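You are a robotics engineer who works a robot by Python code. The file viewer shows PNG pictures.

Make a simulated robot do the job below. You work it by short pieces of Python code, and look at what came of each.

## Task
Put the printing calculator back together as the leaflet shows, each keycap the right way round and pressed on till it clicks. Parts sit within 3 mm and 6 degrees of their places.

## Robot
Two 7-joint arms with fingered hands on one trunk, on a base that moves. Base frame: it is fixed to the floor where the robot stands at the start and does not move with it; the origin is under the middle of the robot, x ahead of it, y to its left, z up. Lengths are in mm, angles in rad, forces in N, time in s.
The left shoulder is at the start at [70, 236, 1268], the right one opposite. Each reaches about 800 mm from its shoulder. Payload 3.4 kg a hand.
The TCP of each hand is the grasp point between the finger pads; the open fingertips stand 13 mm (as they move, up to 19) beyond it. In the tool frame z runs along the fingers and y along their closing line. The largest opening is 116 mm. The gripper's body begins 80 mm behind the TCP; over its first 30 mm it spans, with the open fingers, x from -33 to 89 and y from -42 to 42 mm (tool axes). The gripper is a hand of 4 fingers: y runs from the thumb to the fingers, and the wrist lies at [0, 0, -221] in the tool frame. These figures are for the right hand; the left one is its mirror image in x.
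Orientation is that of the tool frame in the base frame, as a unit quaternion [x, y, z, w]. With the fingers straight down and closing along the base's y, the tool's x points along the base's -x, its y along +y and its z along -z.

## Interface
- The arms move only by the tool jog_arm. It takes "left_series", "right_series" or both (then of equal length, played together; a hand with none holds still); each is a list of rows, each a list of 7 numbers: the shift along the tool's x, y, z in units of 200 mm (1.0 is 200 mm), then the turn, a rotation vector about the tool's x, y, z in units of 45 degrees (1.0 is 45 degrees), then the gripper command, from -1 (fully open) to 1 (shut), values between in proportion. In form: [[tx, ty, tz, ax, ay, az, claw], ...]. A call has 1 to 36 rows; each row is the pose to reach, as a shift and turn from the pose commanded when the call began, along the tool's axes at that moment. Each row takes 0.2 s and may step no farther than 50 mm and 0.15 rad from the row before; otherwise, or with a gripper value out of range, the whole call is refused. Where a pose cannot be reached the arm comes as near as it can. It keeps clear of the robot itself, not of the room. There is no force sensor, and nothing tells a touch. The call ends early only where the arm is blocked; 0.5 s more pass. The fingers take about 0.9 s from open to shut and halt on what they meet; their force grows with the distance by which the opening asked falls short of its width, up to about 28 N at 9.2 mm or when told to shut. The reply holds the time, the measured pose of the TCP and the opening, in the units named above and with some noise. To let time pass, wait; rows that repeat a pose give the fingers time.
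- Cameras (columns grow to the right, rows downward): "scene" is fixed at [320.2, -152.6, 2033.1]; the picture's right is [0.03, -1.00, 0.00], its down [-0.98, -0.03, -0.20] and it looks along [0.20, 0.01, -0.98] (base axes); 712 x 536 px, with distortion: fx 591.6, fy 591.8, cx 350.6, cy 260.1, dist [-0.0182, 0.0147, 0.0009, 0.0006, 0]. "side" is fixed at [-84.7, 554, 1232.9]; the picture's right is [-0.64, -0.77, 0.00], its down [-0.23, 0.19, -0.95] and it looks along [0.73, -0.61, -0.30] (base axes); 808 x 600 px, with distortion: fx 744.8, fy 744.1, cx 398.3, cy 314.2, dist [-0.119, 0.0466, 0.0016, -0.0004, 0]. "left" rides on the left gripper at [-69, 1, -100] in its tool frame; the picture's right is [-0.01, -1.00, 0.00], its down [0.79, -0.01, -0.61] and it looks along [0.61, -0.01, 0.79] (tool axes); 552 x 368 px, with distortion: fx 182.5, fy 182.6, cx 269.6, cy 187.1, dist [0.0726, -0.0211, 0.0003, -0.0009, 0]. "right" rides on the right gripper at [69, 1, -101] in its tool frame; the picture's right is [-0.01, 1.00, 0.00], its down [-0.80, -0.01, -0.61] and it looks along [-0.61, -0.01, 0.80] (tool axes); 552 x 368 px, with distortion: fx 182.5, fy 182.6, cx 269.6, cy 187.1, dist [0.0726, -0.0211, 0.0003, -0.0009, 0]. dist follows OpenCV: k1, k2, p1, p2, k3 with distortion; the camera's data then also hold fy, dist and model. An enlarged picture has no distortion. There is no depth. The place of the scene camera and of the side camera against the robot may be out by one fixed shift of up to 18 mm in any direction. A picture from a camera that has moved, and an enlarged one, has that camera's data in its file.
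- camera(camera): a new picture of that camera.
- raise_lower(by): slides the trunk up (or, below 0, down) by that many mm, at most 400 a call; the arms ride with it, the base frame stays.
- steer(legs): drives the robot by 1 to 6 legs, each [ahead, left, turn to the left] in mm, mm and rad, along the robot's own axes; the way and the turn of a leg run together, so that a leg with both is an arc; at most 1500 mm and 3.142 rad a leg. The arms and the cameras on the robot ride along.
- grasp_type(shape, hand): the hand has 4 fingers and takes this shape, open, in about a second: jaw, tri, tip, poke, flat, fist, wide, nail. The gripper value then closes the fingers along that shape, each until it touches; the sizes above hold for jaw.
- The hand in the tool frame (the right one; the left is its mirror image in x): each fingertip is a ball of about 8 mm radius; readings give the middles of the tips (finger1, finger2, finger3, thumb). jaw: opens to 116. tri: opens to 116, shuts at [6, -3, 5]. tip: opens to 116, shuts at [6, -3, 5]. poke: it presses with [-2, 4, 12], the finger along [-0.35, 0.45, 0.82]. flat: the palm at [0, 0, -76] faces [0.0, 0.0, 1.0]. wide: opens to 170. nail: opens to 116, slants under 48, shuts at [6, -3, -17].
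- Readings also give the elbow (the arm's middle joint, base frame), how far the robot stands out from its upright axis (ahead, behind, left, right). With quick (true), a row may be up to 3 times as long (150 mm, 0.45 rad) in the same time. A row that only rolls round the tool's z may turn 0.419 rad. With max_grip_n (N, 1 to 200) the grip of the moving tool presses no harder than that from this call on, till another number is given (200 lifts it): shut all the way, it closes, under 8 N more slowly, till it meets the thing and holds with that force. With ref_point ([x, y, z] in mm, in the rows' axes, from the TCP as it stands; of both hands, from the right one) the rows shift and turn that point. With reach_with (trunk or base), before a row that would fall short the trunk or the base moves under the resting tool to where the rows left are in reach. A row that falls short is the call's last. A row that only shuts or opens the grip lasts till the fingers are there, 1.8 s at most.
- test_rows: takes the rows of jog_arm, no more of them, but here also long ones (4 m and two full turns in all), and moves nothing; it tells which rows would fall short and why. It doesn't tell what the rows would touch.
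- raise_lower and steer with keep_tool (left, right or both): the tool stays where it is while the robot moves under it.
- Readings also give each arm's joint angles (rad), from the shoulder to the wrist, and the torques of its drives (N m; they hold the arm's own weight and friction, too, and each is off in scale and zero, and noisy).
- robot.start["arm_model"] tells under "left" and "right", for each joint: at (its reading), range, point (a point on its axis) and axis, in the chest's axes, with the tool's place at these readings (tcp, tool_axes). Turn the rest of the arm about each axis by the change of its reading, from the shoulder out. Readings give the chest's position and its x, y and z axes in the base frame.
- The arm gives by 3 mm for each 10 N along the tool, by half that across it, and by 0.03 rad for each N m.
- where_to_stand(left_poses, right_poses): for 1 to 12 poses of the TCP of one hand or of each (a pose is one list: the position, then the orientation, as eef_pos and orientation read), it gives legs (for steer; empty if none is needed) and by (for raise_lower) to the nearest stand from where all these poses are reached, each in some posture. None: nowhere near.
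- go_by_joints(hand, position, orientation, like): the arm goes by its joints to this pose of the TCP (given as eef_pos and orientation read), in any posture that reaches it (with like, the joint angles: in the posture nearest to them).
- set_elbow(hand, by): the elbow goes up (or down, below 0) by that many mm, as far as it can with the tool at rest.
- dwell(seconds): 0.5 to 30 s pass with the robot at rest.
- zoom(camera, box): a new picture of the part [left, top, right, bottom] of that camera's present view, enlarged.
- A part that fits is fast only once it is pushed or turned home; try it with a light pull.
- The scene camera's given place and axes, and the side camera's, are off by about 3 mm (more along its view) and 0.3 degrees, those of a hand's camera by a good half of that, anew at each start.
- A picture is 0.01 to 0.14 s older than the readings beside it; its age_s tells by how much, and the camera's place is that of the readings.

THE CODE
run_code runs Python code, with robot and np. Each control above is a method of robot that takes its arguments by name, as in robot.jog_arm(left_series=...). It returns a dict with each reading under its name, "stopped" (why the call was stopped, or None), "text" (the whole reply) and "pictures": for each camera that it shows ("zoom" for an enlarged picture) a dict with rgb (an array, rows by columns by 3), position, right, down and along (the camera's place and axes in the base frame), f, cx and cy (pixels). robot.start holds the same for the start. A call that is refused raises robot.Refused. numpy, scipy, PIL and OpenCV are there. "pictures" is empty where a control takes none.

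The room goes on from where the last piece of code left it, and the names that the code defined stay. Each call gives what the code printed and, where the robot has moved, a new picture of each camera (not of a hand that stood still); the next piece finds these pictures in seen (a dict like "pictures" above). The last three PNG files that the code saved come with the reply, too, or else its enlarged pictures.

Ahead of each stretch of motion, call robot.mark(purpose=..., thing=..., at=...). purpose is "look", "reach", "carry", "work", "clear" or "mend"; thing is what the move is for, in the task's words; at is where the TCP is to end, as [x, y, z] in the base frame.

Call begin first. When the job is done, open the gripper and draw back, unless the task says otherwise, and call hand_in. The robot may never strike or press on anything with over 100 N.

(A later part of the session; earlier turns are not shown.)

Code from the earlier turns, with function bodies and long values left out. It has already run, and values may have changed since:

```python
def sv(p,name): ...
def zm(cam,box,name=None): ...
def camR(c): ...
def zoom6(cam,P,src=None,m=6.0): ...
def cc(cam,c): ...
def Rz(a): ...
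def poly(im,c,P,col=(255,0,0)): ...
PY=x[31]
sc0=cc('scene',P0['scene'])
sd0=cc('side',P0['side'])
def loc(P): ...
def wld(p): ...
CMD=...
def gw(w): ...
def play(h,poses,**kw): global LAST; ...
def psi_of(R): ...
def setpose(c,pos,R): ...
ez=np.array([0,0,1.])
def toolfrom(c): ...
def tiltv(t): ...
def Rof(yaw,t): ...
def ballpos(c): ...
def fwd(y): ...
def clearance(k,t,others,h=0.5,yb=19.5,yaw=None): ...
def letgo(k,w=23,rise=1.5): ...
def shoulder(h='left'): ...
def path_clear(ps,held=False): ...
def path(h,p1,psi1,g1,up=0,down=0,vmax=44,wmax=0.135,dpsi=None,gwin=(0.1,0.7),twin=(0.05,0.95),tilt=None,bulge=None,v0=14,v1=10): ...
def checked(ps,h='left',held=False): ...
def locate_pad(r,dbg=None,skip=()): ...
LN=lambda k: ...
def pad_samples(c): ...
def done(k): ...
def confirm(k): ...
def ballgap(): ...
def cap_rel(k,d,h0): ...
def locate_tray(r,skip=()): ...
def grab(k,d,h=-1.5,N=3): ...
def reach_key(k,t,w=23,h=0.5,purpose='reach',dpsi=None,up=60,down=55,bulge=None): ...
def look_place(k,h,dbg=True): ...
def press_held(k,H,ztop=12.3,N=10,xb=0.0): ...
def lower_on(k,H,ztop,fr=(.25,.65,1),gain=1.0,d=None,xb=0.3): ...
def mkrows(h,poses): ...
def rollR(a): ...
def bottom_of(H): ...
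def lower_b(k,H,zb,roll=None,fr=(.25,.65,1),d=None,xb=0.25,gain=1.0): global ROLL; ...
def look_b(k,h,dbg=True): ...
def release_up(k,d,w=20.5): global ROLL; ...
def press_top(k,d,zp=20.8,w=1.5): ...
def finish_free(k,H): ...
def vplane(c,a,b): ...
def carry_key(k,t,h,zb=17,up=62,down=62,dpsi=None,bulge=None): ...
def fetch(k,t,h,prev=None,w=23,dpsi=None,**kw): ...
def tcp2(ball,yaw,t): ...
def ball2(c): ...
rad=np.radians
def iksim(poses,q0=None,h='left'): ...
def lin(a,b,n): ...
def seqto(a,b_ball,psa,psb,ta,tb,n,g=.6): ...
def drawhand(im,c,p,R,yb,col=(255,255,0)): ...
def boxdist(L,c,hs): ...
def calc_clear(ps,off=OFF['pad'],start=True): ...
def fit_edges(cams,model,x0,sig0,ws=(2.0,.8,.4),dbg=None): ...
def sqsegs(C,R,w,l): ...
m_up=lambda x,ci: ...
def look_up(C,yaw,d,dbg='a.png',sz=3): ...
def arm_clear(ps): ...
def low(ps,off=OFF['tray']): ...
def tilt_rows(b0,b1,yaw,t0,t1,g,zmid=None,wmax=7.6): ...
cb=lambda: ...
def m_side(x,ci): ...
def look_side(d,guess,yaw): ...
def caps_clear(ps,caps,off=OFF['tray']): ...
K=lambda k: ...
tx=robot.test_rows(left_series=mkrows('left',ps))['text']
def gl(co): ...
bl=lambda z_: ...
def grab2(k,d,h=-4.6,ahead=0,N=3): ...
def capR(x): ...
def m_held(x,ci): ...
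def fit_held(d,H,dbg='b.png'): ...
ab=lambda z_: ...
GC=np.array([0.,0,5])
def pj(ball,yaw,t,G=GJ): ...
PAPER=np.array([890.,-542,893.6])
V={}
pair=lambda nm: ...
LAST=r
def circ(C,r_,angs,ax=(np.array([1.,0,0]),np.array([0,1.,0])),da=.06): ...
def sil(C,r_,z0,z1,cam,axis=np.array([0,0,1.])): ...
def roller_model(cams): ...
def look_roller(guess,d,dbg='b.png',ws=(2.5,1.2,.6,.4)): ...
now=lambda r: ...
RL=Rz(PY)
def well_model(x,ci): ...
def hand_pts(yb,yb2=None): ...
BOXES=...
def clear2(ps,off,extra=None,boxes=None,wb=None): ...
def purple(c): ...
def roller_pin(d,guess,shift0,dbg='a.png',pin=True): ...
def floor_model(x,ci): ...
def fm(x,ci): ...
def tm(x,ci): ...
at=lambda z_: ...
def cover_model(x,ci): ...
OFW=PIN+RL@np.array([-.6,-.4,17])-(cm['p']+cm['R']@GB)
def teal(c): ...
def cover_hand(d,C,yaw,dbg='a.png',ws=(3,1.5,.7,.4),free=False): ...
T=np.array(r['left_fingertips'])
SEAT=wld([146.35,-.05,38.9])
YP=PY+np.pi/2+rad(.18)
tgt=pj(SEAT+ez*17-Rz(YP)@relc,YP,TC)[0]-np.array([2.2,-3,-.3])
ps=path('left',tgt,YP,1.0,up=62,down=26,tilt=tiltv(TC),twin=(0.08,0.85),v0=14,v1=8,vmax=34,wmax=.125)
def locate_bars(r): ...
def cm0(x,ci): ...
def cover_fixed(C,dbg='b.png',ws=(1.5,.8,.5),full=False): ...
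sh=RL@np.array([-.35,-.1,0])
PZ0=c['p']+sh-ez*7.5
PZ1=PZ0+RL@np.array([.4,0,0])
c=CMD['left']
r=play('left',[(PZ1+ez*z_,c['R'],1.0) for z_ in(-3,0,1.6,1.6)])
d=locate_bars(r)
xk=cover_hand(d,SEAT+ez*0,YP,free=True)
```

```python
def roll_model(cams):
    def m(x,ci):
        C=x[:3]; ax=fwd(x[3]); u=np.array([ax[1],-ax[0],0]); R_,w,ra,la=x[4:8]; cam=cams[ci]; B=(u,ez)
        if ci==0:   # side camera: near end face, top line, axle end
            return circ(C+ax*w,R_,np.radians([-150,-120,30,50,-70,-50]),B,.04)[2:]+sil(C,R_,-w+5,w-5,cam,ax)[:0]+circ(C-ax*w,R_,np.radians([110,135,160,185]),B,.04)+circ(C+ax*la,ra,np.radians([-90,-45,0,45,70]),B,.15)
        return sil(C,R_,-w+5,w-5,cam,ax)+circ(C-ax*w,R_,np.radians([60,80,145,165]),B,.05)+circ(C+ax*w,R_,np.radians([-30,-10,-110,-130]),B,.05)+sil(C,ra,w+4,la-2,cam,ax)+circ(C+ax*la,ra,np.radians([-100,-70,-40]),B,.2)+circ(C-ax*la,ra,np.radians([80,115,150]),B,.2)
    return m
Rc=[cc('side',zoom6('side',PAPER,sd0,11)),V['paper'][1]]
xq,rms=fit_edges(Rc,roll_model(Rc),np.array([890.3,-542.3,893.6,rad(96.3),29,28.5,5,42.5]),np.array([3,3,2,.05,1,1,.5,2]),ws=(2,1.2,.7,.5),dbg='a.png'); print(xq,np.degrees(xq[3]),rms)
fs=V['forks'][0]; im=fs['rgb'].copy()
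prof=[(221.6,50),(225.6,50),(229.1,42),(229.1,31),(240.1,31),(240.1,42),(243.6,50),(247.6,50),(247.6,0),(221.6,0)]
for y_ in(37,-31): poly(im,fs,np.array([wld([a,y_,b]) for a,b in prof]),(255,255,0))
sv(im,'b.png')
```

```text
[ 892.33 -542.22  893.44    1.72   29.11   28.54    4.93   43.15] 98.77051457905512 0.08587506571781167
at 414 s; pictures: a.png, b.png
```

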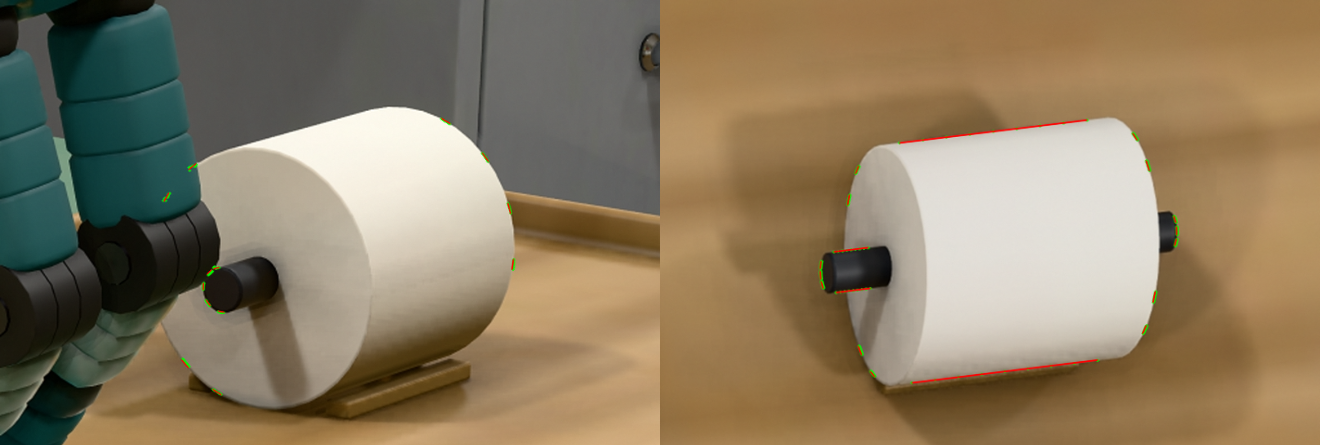

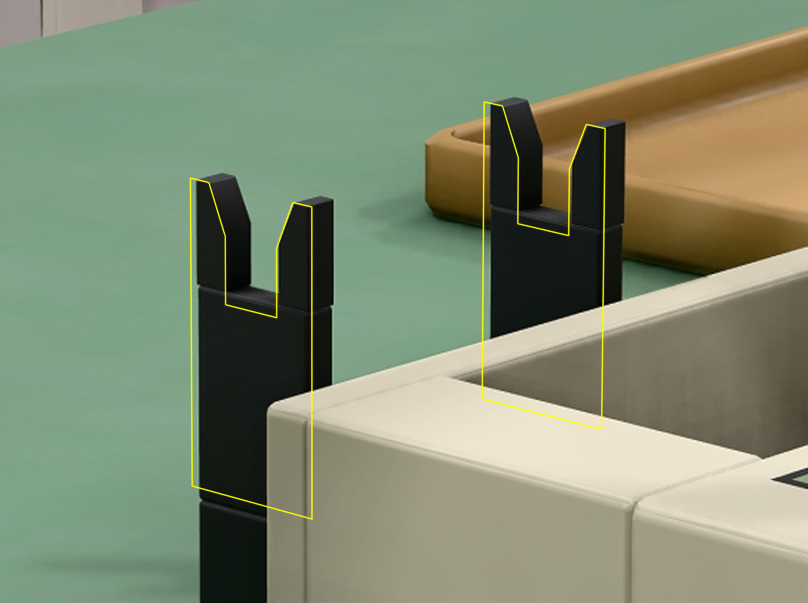

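```python
c=CMD['left']; robot.mark(purpose='clear',thing='cover',at=[float(a) for a in c['p']+ez*25])
r=play('left',[(PZ1+ez*.5,c['R'],gw(24))]); print(r['left_fingertips']); T=np.array(r['left_fingertips']); assert T[0,1]-T[3,1]>36
ROLLC=xq[:3].copy(); YR=xq[3]; GB=GC.copy()
tgt=pj(ROLLC+ez*40,YR,0,GC)[0]-np.array([2.5,-3.5,-.5])
ps=path('left',tgt,YR,gw(72),up=45,down=32,tilt=tiltv(0),twin=(0.1,0.9),gwin=(0.15,0.7),v0=16,v1=8)
BX=BOXES+[([146.3,0,37.5],[34,60,1.5]),([146.3,0,46],[6,17,7])]
print(len(ps),clear2(ps,OFW,boxes=BX)); assert min(clear2(ps,OFW,boxes=BX)[1:])>2
tx=robot.test_rows(left_series=mkrows('left',ps+[(tgt-ez*38,ps[-1][1],ps[-1][2])]))['text']; assert tx.startswith('every'),tx
robot.mark(purpose='reach',thing='paper roll',at=[float(a) for a in tgt-ez*38])
r=play('left',ps); print(r['time_s'],r['left_fingertips'],r['left_joint angles'],r['left_elbow']); d=now(r)
xf=cover_fixed(SEAT,full=True)
def rh_model(z):
    def m(x,ci):
        C=x[:3]; ax=Rz(x[3])@np.array([np.cos(x[4]),0,np.sin(x[4])]); u=np.cross(ax,ez); u/=np.linalg.norm(u); B=(u,np.cross(u,ax))
        return circ(C+ax*28.5,29.05,np.radians([-10,-35,-60,-120,-145,-170]),B,.05)+sil(C,5,33,41,z,ax)+circ(C+ax*43.1,4.95,np.radians([-60,-90,-120]),B,.15)+circ(C-ax*28.5,29.05,np.radians([75,90,105]),B,.05)+sil(C,29.05,22,27,z,ax)
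    return m
def roll_hand(d,C,yaw,dbg='a.png',ws=(3,1.5,.8,.5)):
    z=setpose(zm('left',[170,50,370,215]),d['position'],camR(d))
    x,rms=fit_edges([z],rh_model(z),np.r_[C,yaw,0],np.array([4,4,4,.04,.01]),ws=ws,dbg=dbg); y_=psi_of(toolfrom(d)[1])
    print('roll',x[:3],'rel grip',(x[:3]-ballpos(d))@Rz(y_),'yaw rel hand %.2f pitch %.2f rms %.3f'%(np.degrees(x[3]-y_),np.degrees(x[4]),rms)); return x
xo=roll_hand(d,ROLLC+[0,1.5,0],YR)
```

```text
[[-19.4, 16.2, 4.3], [18.8, 9.9, 4.2], [18.9, -10.4, 3.4], [-18.4, -18.6, 4.2]]
Traceback (most recent call last):
  File "code175", line 2, in <module>
    r=play('left',[(PZ1+ez*.5,c['R'],gw(24))]); print(r['left_fingertips']); T=np.array(r['left_fingertips']); assert T[0,1]-T[3,1]>36
                                                                                                                      ^^^^^^^^^^^^^^^^
AssertionError
at 415 s; pictures: scene, left, side
```

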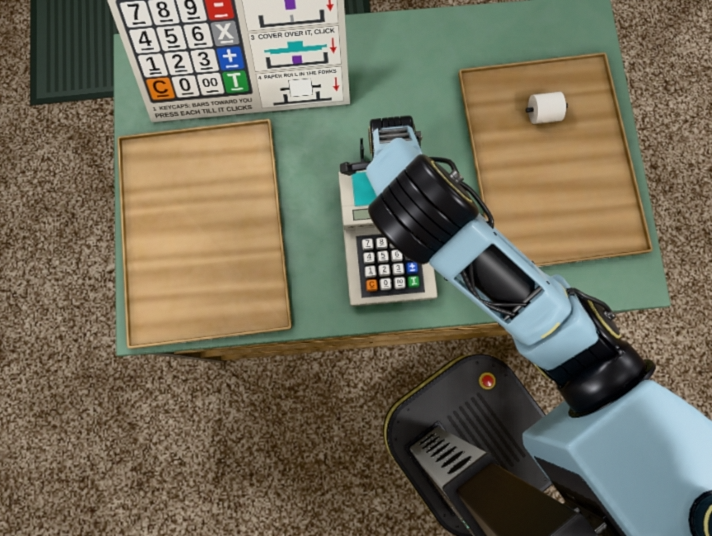

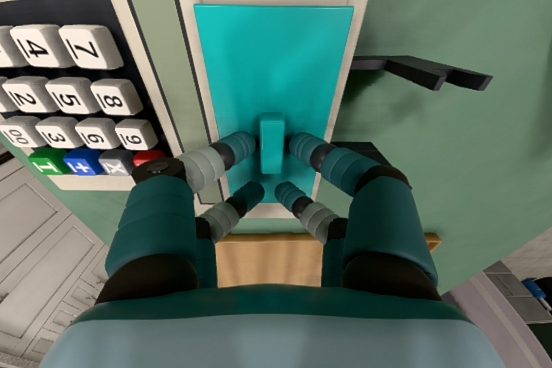

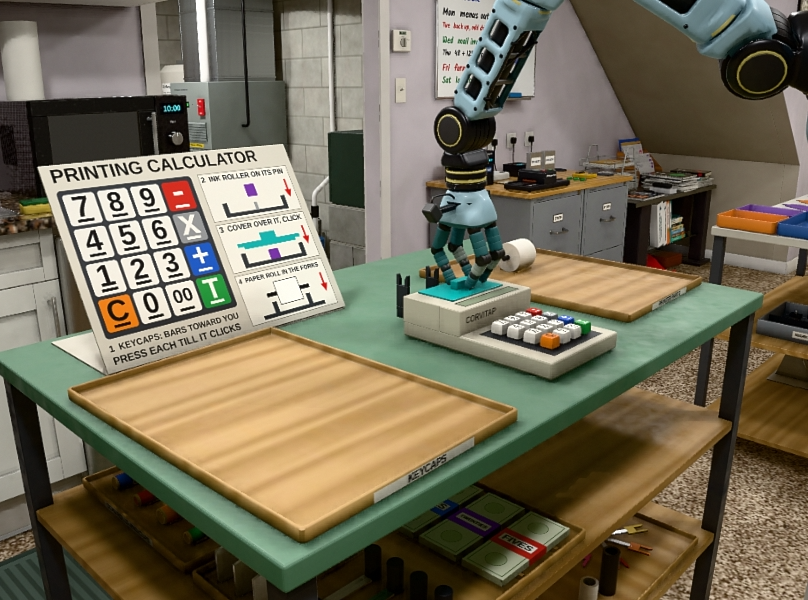

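```python
ROLLC=xq[:3].copy(); YR=xq[3]; GB=GC.copy()
tgt=pj(ROLLC+ez*40,YR,0,GC)[0]-np.array([2.5,-3.5,-.5])
ps=path('left',tgt,YR,gw(72),up=48,down=32,tilt=tiltv(0),twin=(0.1,0.9),gwin=(0.15,0.7),v0=20,v1=8)
BX=BOXES+[([146.3,0,37.5],[34,60,1.5]),([146.3,0,46],[6,17,7])]
print(len(ps),clear2(ps,OFW,boxes=BX)); assert min(clear2(ps,OFW,boxes=BX)[1:])>2
tx=robot.test_rows(left_series=mkrows('left',ps+[(tgt-ez*38,ps[-1][1],ps[-1][2])]))['text']; assert tx.startswith('every'),tx
robot.mark(purpose='reach',thing='paper roll',at=[float(a) for a in tgt-ez*38])
r=play('left',ps); print(r['time_s'],r['left_fingertips'],r['left_joint angles'],r['left_elbow']); d=now(r)
xf=cover_fixed(SEAT,full=True)
def rh_model(z):
    def m(x,ci):
        C=x[:3]; ax=Rz(x[3])@np.array([np.cos(x[4]),0,np.sin(x[4])]); u=np.cross(ax,ez); u/=np.linalg.norm(u); B=(u,np.cross(u,ax))
        return circ(C+ax*28.5,29.05,np.radians([-10,-35,-60,-120,-145,-170]),B,.05)+sil(C,5,33,41,z,ax)+circ(C+ax*43.1,4.95,np.radians([-60,-90,-120]),B,.15)+circ(C-ax*28.5,29.05,np.radians([75,90,105]),B,.05)+sil(C,29.05,22,27,z,ax)
    return m
def roll_hand(d,C,yaw,dbg='a.png',ws=(3,1.5,.8,.5)):
    z=setpose(zm('left',[170,50,370,215]),d['position'],camR(d))
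    x,rms=fit_edges([z],rh_model(z),np.r_[C,yaw,0],np.array([4,4,4,.04,.01]),ws=ws,dbg=dbg); y_=psi_of(toolfrom(d)[1])
    print('roll',x[:3],'rel grip',(x[:3]-ballpos(d))@Rz(y_),'yaw rel hand %.2f pitch %.2f rms %.3f'%(np.degrees(x[3]-y_),np.degrees(x[4]),rms)); return x
xo=roll_hand(d,ROLLC+[0,1.5,0],YR)
```

```text
13 [2.9, 7.3, 18.6, 29.9, 41.2, 49.5, 74.5, 99.0, 99.0, 99.0, 99.0, 99.0, 99.0]
418.0 [[-18.6, 43.6, 5.1], [18.8, 43.0, 4.8], [19.5, -43.1, 4.1], [-18.9, -43.5, 3.9]] [-1.084, 2.117, 0.276, 1.103, -0.845, 0.983, 0.766] [659.6, -403.5, 1315.0]
fixed cams: cover top rel seat [0.09 0.02 0.14] yaw,roll,pitch [ 0.62 -0.21 -0.86] rms 0.142
roll [ 889.87 -540.67  893.93] rel grip [  1.51  -0.32 -40.97] yaw rel hand -0.10 pitch 0.14 rms 0.054
at 418 s; pictures: scene, left, side, b.png, a.png
```

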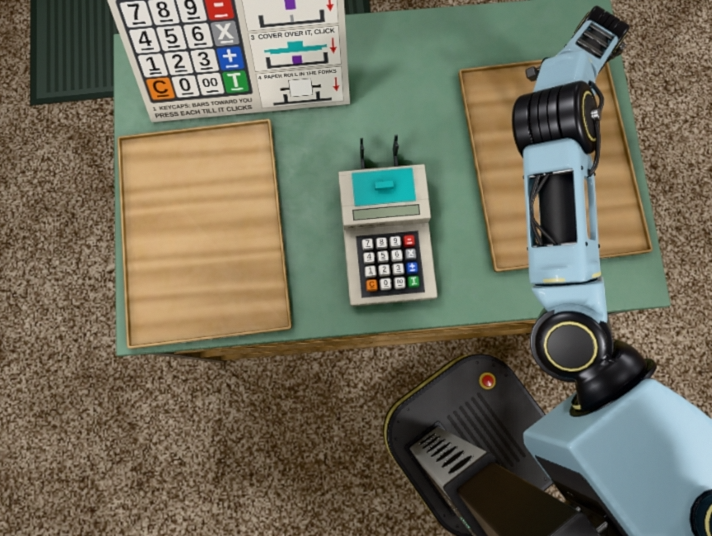

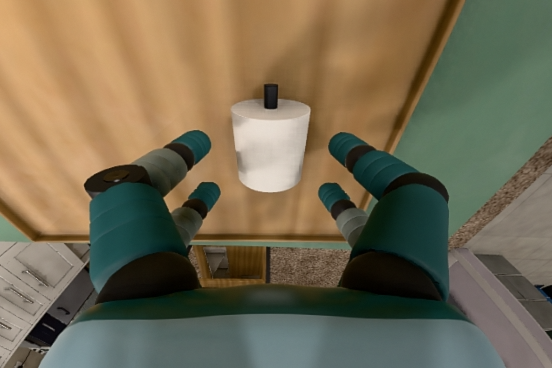

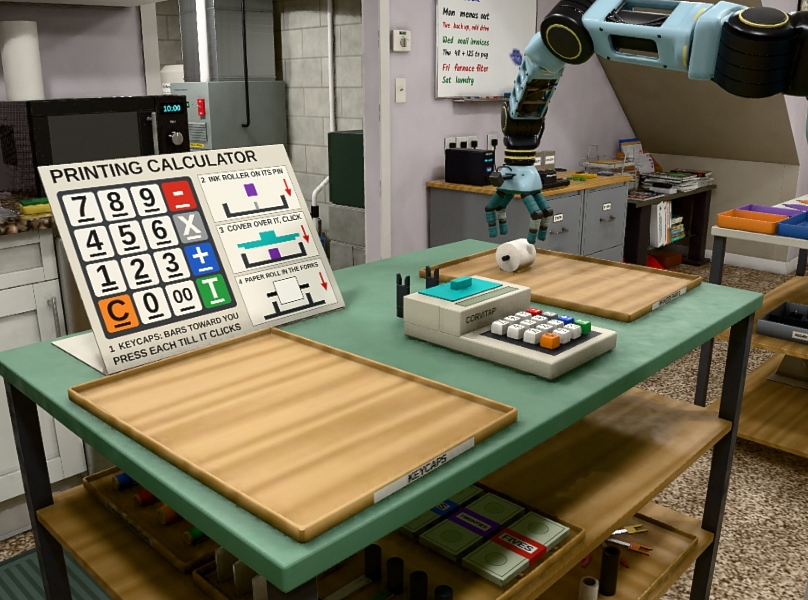

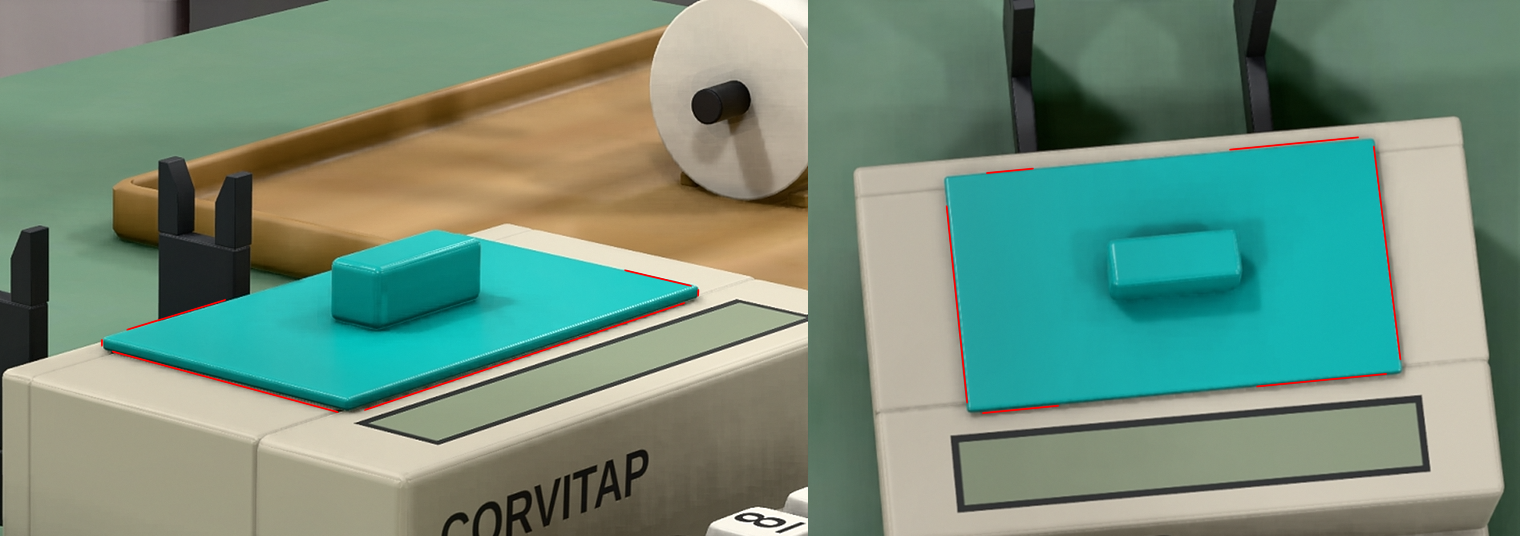

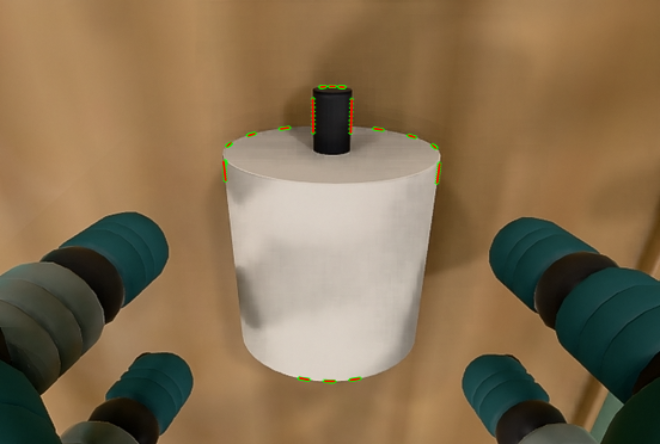

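```python
Fc=[cc('side',zoom6('side',wld([234.6,0,35]),sd0,12)),cc('scene',zoom6('scene',wld([234.6,0,35]),sc0,11))]
def fork_model(x,ci):
    xc_,yc_,yh,th,wo,zt,wi=x; S=[]
    for s_ in(1,-1):
        y0=yc_+s_*yh; P=lambda a,b,z_:wld([xc_+a,y0+b,z_])
        if ci==0: S+=[(P(wo,th,35),P(wo,th,47)),(P(-wo,-th,35),P(-wo,-th,47)),(P(wi,-th,36),P(wi,-th,40)),(P(-wi,th,36),P(-wi,th,40)),(P(wo,th-1,zt),P(wo,-th+1,zt))]
        else: S+=[(P(wo,th-1,zt),P(wo,-th+1,zt)),(P(wo,-th,zt),P(wo-2.5,-th,zt)),(P(-wo,-th,zt-2),P(-wo,-th,zt-25)),(P(wo,th,zt-2),P(wo,th,zt-25))]
    return S
xg,rms=fit_edges(Fc,fork_model,np.array([234.3,0,34,2.6,11.8,50,5.5]),np.array([2,2,1,.5,1,2,1]),ws=(1.2,.8,.5),dbg='c.png'); print('forks',xg,rms)
c=CMD['left']; dl=xo[:3]+ez*1.0-ballpos(d)
r=play('left',[(c['p']+dl*[1,1,f_],c['R'],c['g']) for f_ in(.08,.3,.6,.85,.97,1)]); d=now(r); xo=roll_hand(d,xo[:3],xo[3]); print(r['left_joint angles'])
sv(zoom6('side',ROLLC+ez*10,sd0,9),'b.png')
```

```text
forks [234.58  -0.1   34.08   2.88  12.01  49.97   5.7 ] 0.06186939453689151
roll [ 888.81 -539.44  894.04] rel grip [ -0.08   0.83 -14.76] yaw rel hand -0.10 pitch -0.02 rms 0.057
[-1.159, 2.285, 0.031, 1.052, -0.45, 0.846, 0.585]
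at 419 s; pictures: scene, left, side, c.png, a.png, b.png
```

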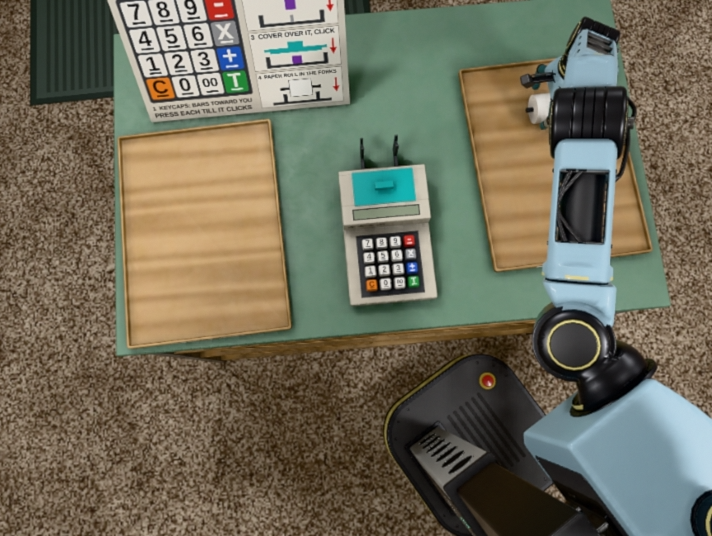

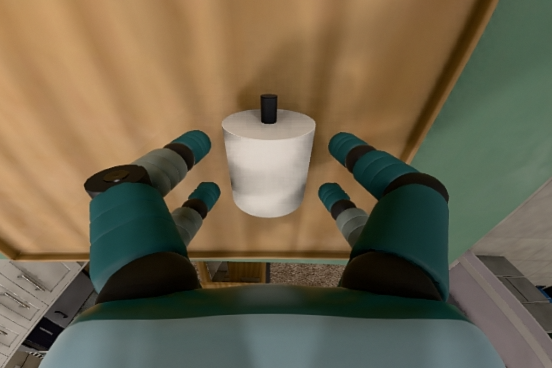

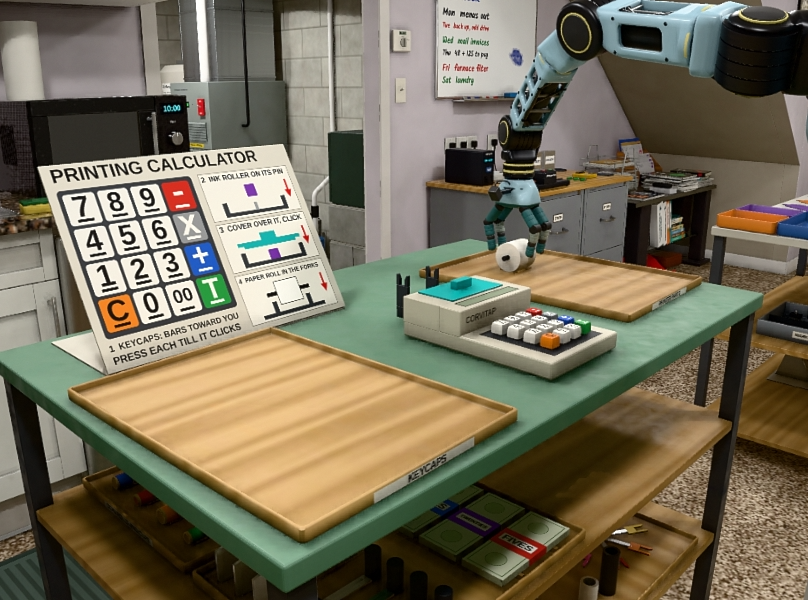

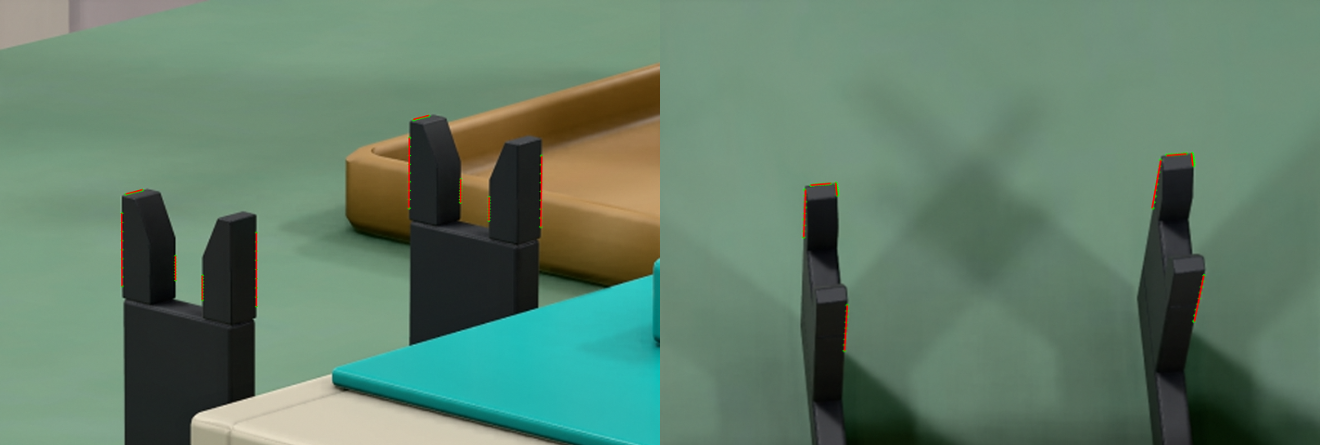

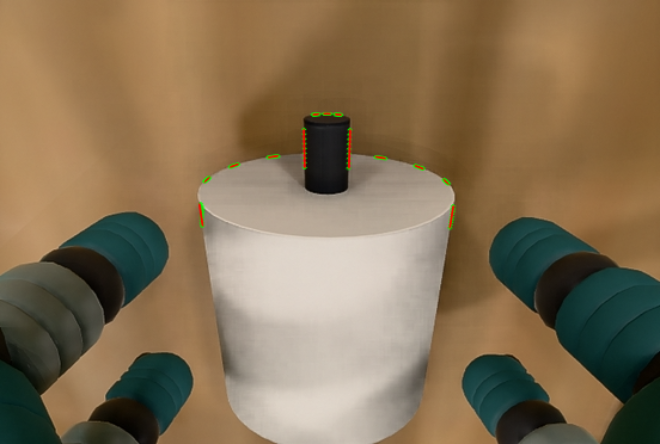

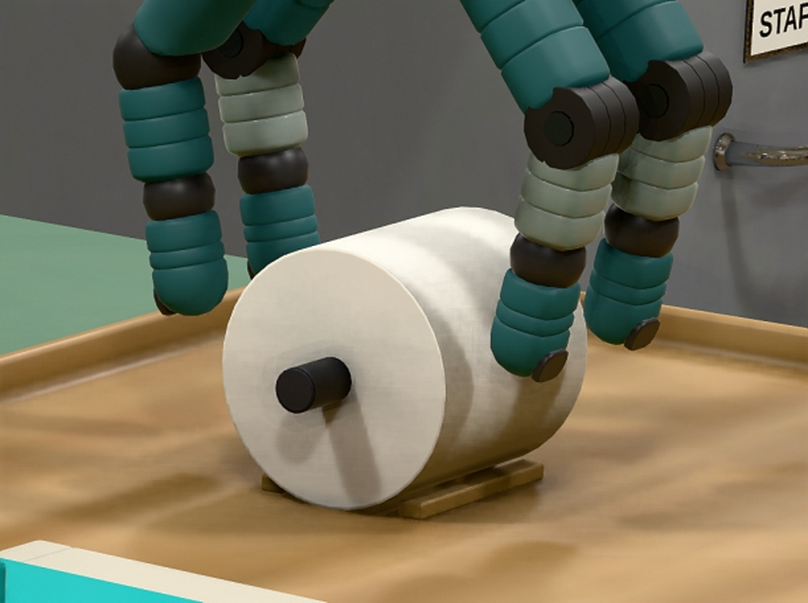

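```python
print(LAST['text']); print(CMD['left']['p'])
print(robot.test_rows(left_series=[[0,0,14/200,0,0,0,CMD['left']['g']]])['text'])
print(robot.test_rows(left_series=[[0,0,0,0,0,0,CMD['left']['g']]])['text'])
```

```text
time_s: 419.3
left_eef_pos: [889.6, -539.2, 913.8]
left_orientation: [0.76, -0.65, 0.003, 0.001]
left_width: 69.4
left_shape: jaw
left_fingertips: [[-18.6, 43.6, 5.1], [18.8, 43.0, 4.8], [19.5, -43.1, 4.1], [-18.9, -43.5, 3.9]]
left_joint angles: [-1.159, 2.285, 0.031, 1.052, -0.45, 0.846, 0.585]
left_joint torques: [11.37, 2.13, 3.51, -4.25, 0.01, 0.24, 0.05]
left_elbow: [661.9, -443.5, 1315.7]
left hand out of reach, approached as far as the arm can: row 4 (row 4: joint 1 at its end (1 is at the shoulder); short by 8.0 mm and 0.0 rad)
right_eef_pos: [242.1, -915.5, 1126.3]
right_orientation: [0.447, 0.894, 0.0, 0.0]
right_width: 116.1
right_shape: jaw
right_fingertips: [[18.9, 66.3, 5.5], [-18.6, 66.4, 4.7], [-19.0, -66.9, 4.7], [19.0, -66.2, 4.8]]
right_joint angles: [-0.565, 2.358, 0.766, 2.199, -1.016, 1.232, 2.611]
right_joint torques: [7.4, 2.4, 4.36, -3.23, 0.04, 0.04, -0.05]
right_elbow: [-54.9, -922.0, 1434.9]
left joints allow a turn about the tool's z of: [3.665, -2.443]
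trunk travel left (down, up): [-776.0, 164.0]
robot x, y, heading: [159.6, -513.6, -0.921]
stands out: [517.0, 263.0, 644.0, 488.0]
chest position: [160.5, -515.5, 1271.0]
chest axes: [[0.6009, -0.7993, -0.0022], [0.7993, 0.6009, -0.0011], [0.0021, -0.0011, 1.0]]
[ 889.9  -537.19  898.96]
left hand would fall short: row 1 (row 1: joint 1 at its end (1 is at the shoulder); short by 13.0 mm and 0.0 rad; another posture of the arm reaches the last pose; with reach_with the robot looks for a place from which the rows are in reach)
left fingertips at the last pose, as now bent (base frame): [[845.0, -528.0, 894.0], [850.0, -565.0, 896.0], [936.0, -552.0, 896.0], [931.0, -515.0, 896.0]]
every row is in reach
left fingertips at the last pose, as now bent (base frame): [[844.0, -527.0, 908.0], [850.0, -565.0, 910.0], [936.0, -552.0, 910.0], [931.0, -515.0, 910.0]]
at 419 s; pictures: scene, side
```

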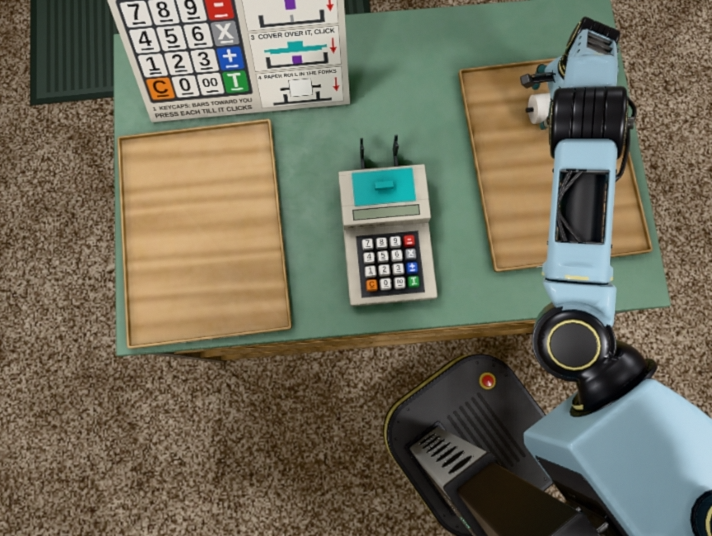

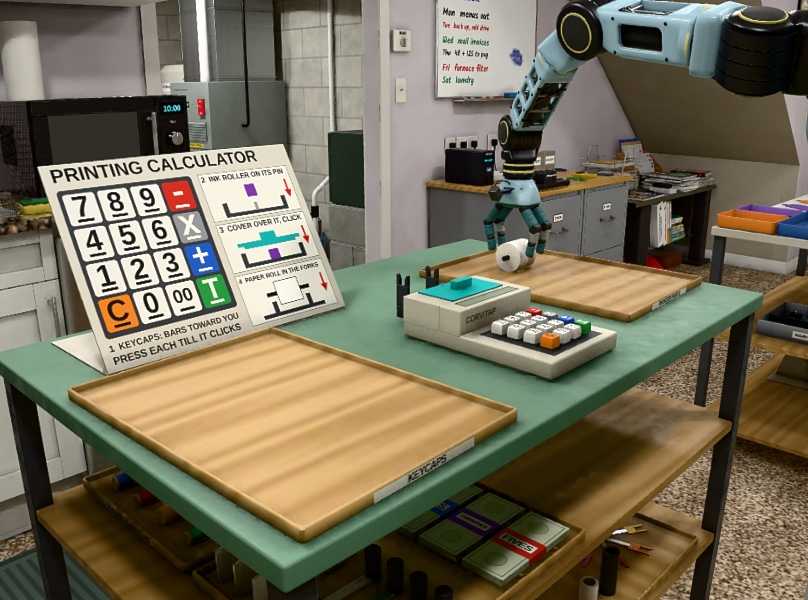

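```python
r=robot.raise_lower(by=-14); LAST=r; print(r['stopped'],r['time_s'],r['left_eef_pos'],r['chest position'],r['left_joint angles'])
c=CMD['left']; CMD['left']=dict(p=np.array([890.,-538.8,900.2]),R=c['R'],g=c['g'])
d=now(r); xo=roll_hand(d,xo[:3],xo[3]); sv(zoom6('side',ROLLC+ez*10,sd0,9),'b.png')
FORK=wld([234.6,-.1,38]); YF=PY+np.pi/2; OFP=np.array([2.5,-2.5,-.5])
tgt=pj(FORK+ez*(26+1),YF,0,GC)[0]-OFP
ps=path('left',tgt,YF,1.0,up=88,down=24,tilt=tiltv(0),twin=(0.1,0.9),v0=22,v1=8,vmax=34)
print(robot.test_rows(left_series=mkrows('left',[(p,R,c['g']) for p,R,g in ps]+[(tgt-ez*z_,ps[-1][1],c['g']) for z_ in(8,16,22,28)]))['text'].split('\n')[0])
```

```text
None 420.3 [890.1, -539.4, 900.1] [161.1, -515.3, 1255.5] [-1.154, 2.29, 0.021, 1.056, -0.442, 0.846, 0.581]
roll [ 889.42 -539.81  893.84] rel grip [-0.28  0.74 -1.26] yaw rel hand -0.06 pitch 0.03 rms 0.070
every row is in reach
at 420 s; pictures: scene, right, left, side, a.png, b.png
```

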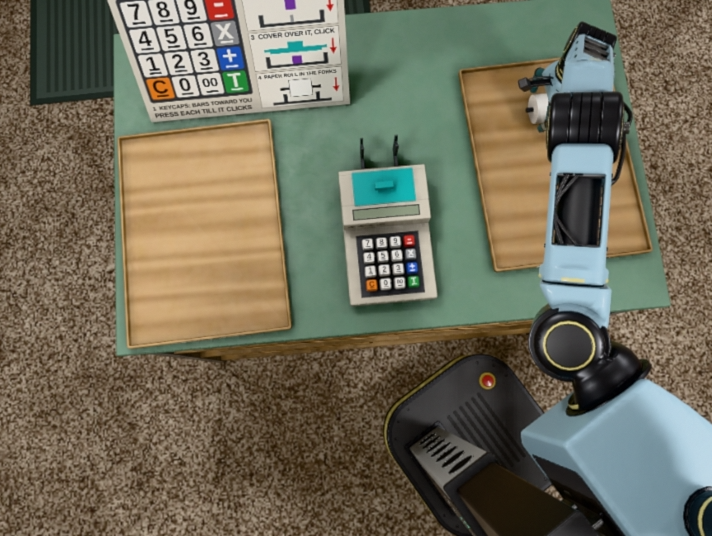

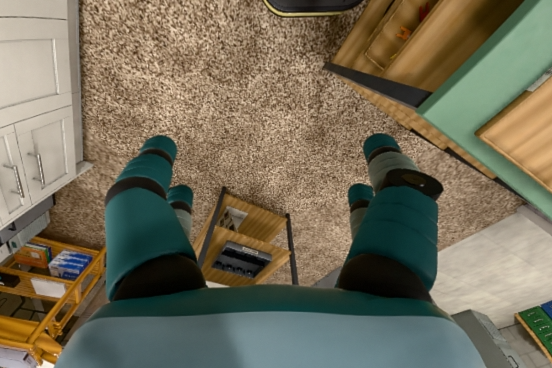

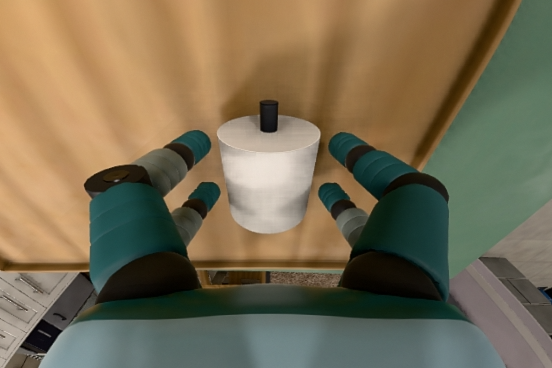

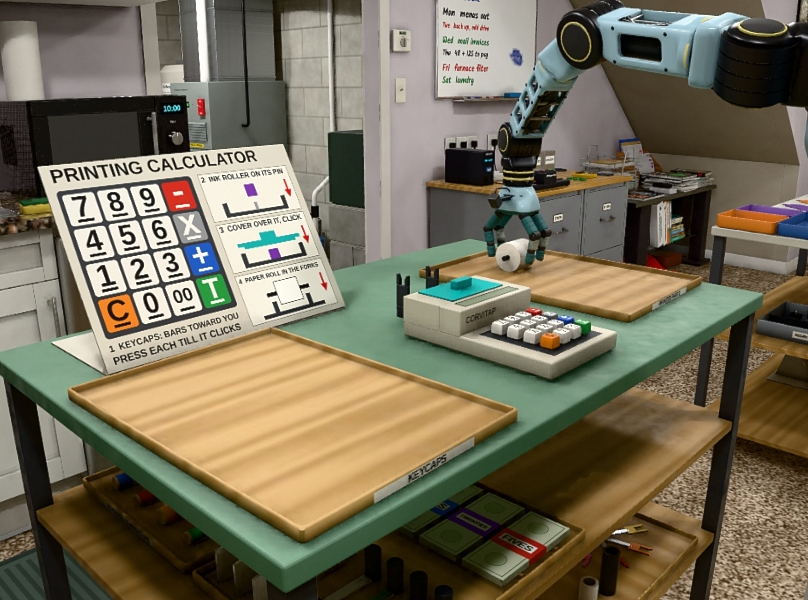

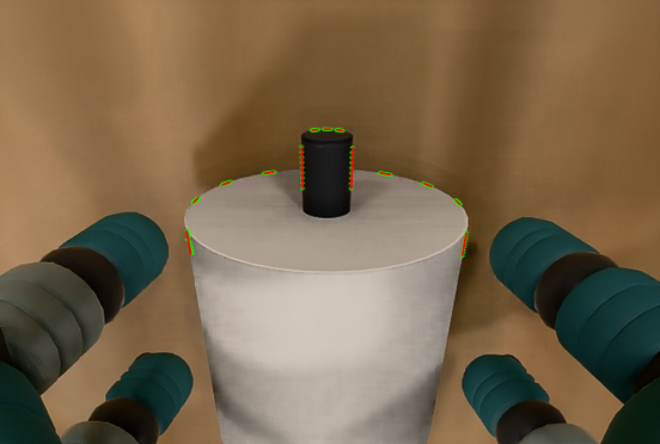

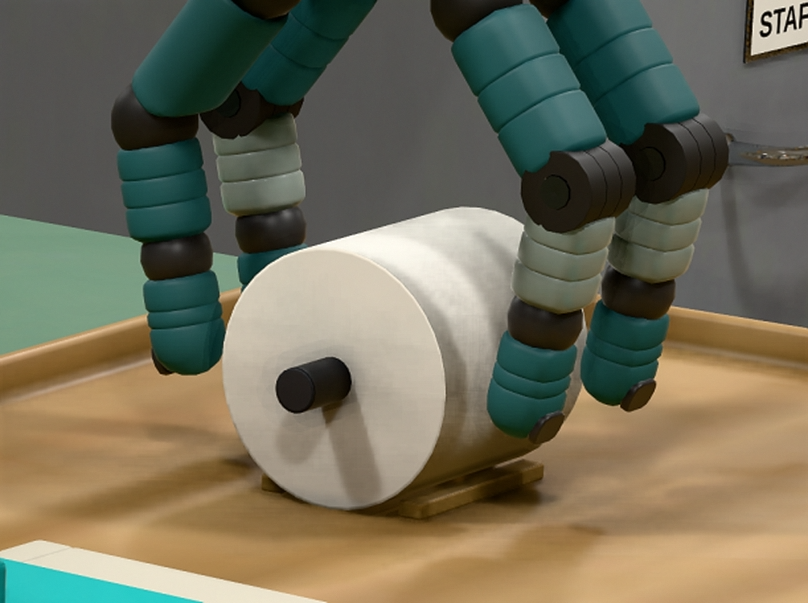

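```python
c=CMD['left']; r=play('left',[(c['p'],c['R'],1.0)],max_grip_n=12); T=np.array(r['left_fingertips']); print(r['left_width'],T.tolist()); assert 52<r['left_width']<60
robot.mark(purpose='carry',thing='paper roll',at=[float(a) for a in pj(FORK+ez,YF,0,GC)[0]])
r=play('left',[(c['p']+ez*z_,c['R'],1.0) for z_ in(3,10,20)]); print([l_ for l_ in r['text'].split('\n') if 'reach' in l_],r['left_width'],r['left_fingertips'],r['left_joint angles'])
d=now(r); xo=roll_hand(d,xo[:3]+ez*20,xo[3]); sv(zoom6('side',ROLLC+ez*20,sd0,9),'b.png')
```

```text
52.5 [[-19.6, 34.8, 5.1], [18.0, 34.8, 5.2], [19.1, -33.5, 4.4], [-17.5, -34.4, 4.8]]
[] 52.4 [[-19.6, 34.8, 5.1], [18.0, 34.8, 5.2], [18.2, -33.2, 3.8], [-17.3, -33.2, 3.5]] [-1.058, 2.292, -0.028, 1.108, -0.464, 0.866, 0.6]
roll [ 888.78 -540.    916.26] rel grip [-0.06  0.85 -0.84] yaw rel hand 0.19 pitch 0.13 rms 0.042
at 423 s; pictures: scene, left, side, a.png, b.png
```

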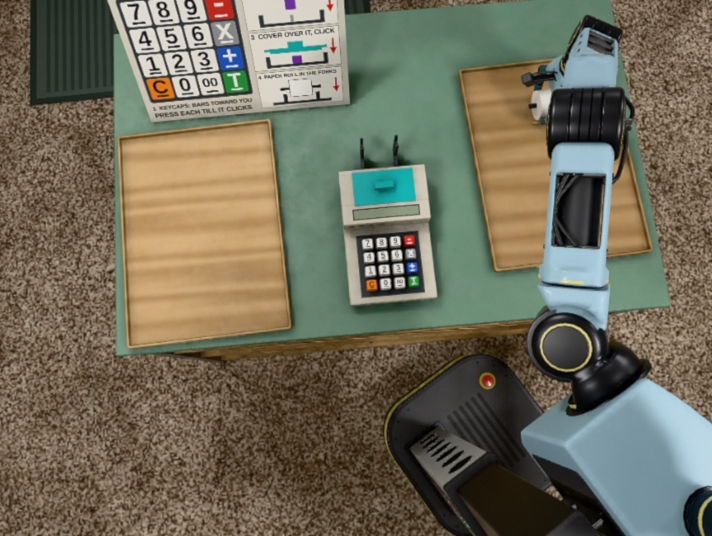

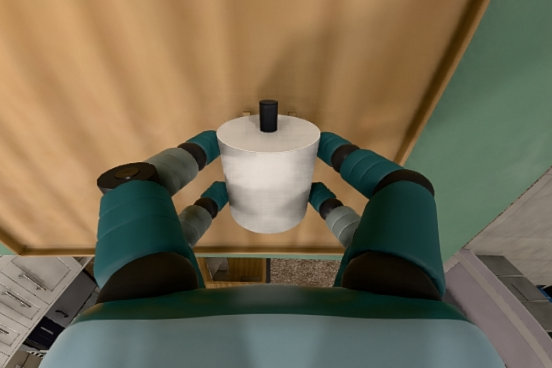

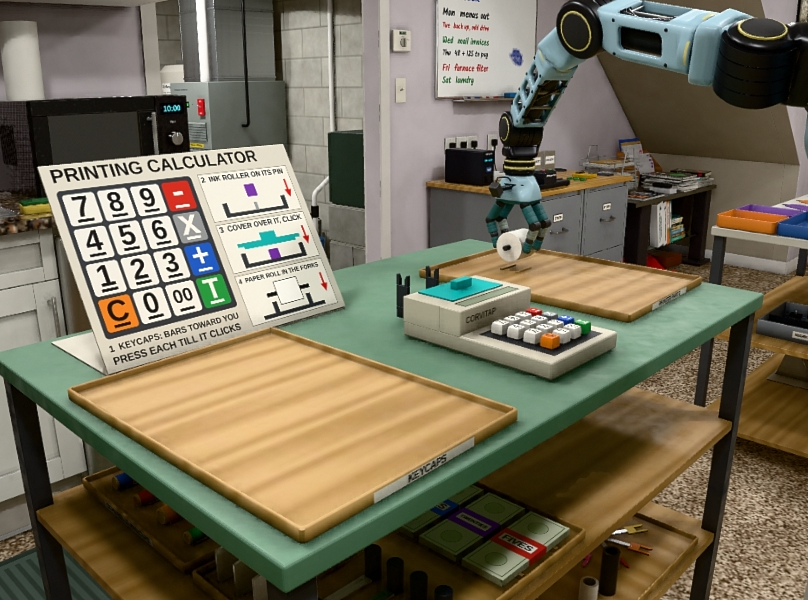

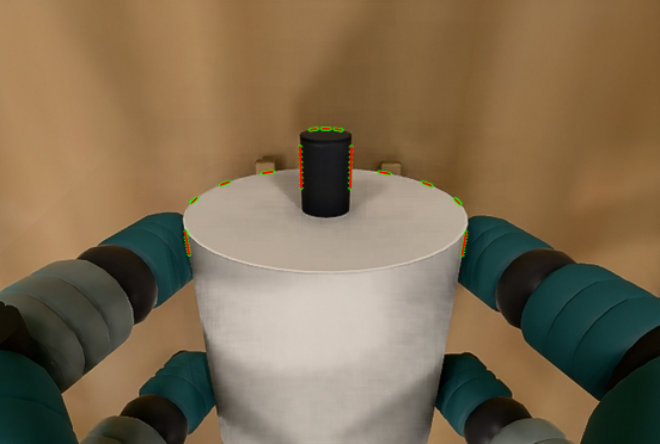

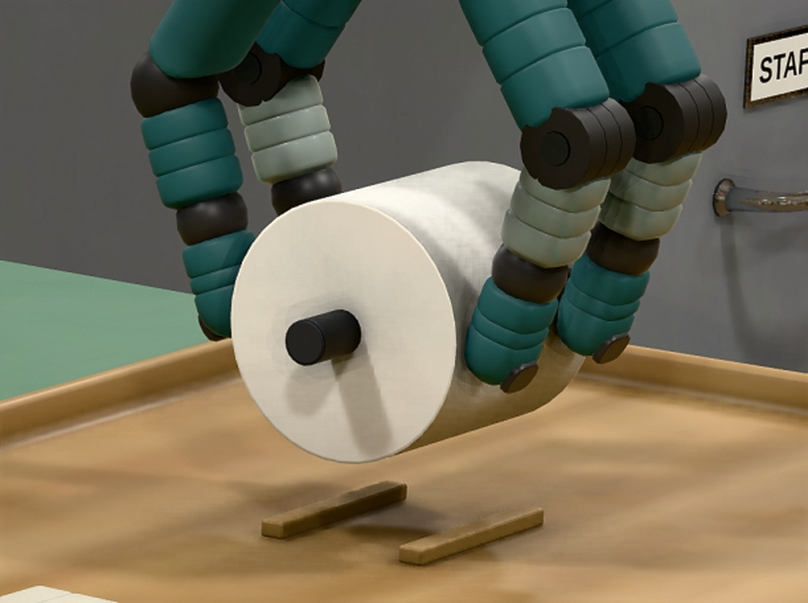

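```python
relr=(xo[:3]-ballpos(d))@Rz(psi_of(toolfrom(d)[1])); YF=PY+np.pi/2-rad(.15); R0_=Rof(0,0)
EXP=np.array([np.r_[GB+R0_.T@(relr+[a,29*np.cos(t_),29*np.sin(t_)]),0] for a in np.linspace(-28.5,28.5,9) for t_ in np.linspace(np.pi,2*np.pi,9)]+[np.r_[GB+R0_.T@(relr+[a,0,0]),5] for a in(-43,-35,35,43)])
tgt=pj(FORK+ez*49-Rz(YF)@relr,YF,0,GC)[0]-OFP
ps=path('left',tgt,YF,1.0,up=70,down=16,tilt=tiltv(0),twin=(0.1,0.9),v0=10,v1=5,vmax=34)
cl=clear2(ps,OFP,EXP,BX,wb=(35,35)); print(len(ps),cl); assert min(cl)>6
tx=robot.test_rows(left_series=mkrows('left',ps+[(tgt-ez*z_,ps[-1][1],1.0) for z_ in(5,15,28,38,45,50)]))['text']; assert tx.startswith('every'),tx
r=play('left',ps); print([l_ for l_ in r['text'].split('\n') if 'reach' in l_],r['time_s'],r['left_width'],r['left_joint angles'],r['left_elbow'])
d=locate_bars(r); xo=roll_hand(d,ballpos(d)+Rz(YF)@relr,YF); print('rel seat',loc(xo[:3])-loc(FORK))
sv(zoom6('side',FORK+ez*30,sd0,8),'b.png')
```

```text
15 [99.0, 99.0, 99.0, 99.0, 99.0, 99.0, 99.0, 92.1, 71.2, 47.0, 21.6, 19.2, 18.2, 13.8, 8.4]
[] 426.5 52.1 [0.26, 2.21, -1.466, 1.48, -0.485, 0.805, -0.117] [557.7, -259.8, 1393.4]
bars ['-', '8', '9', '6', 'X', '+', '7'] rms 0.52 corr [0.03 1.75 0.55] [0.06 0.02 0.03]
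roll [ 790.1  -193.55  973.49] rel grip [ 0.12  0.78 -0.56] yaw rel hand 0.06 pitch 0.25 rms 0.042
rel seat [-0.2   2.69 48.71]
at 426 s; pictures: scene, left, side, a.png, b.png
```

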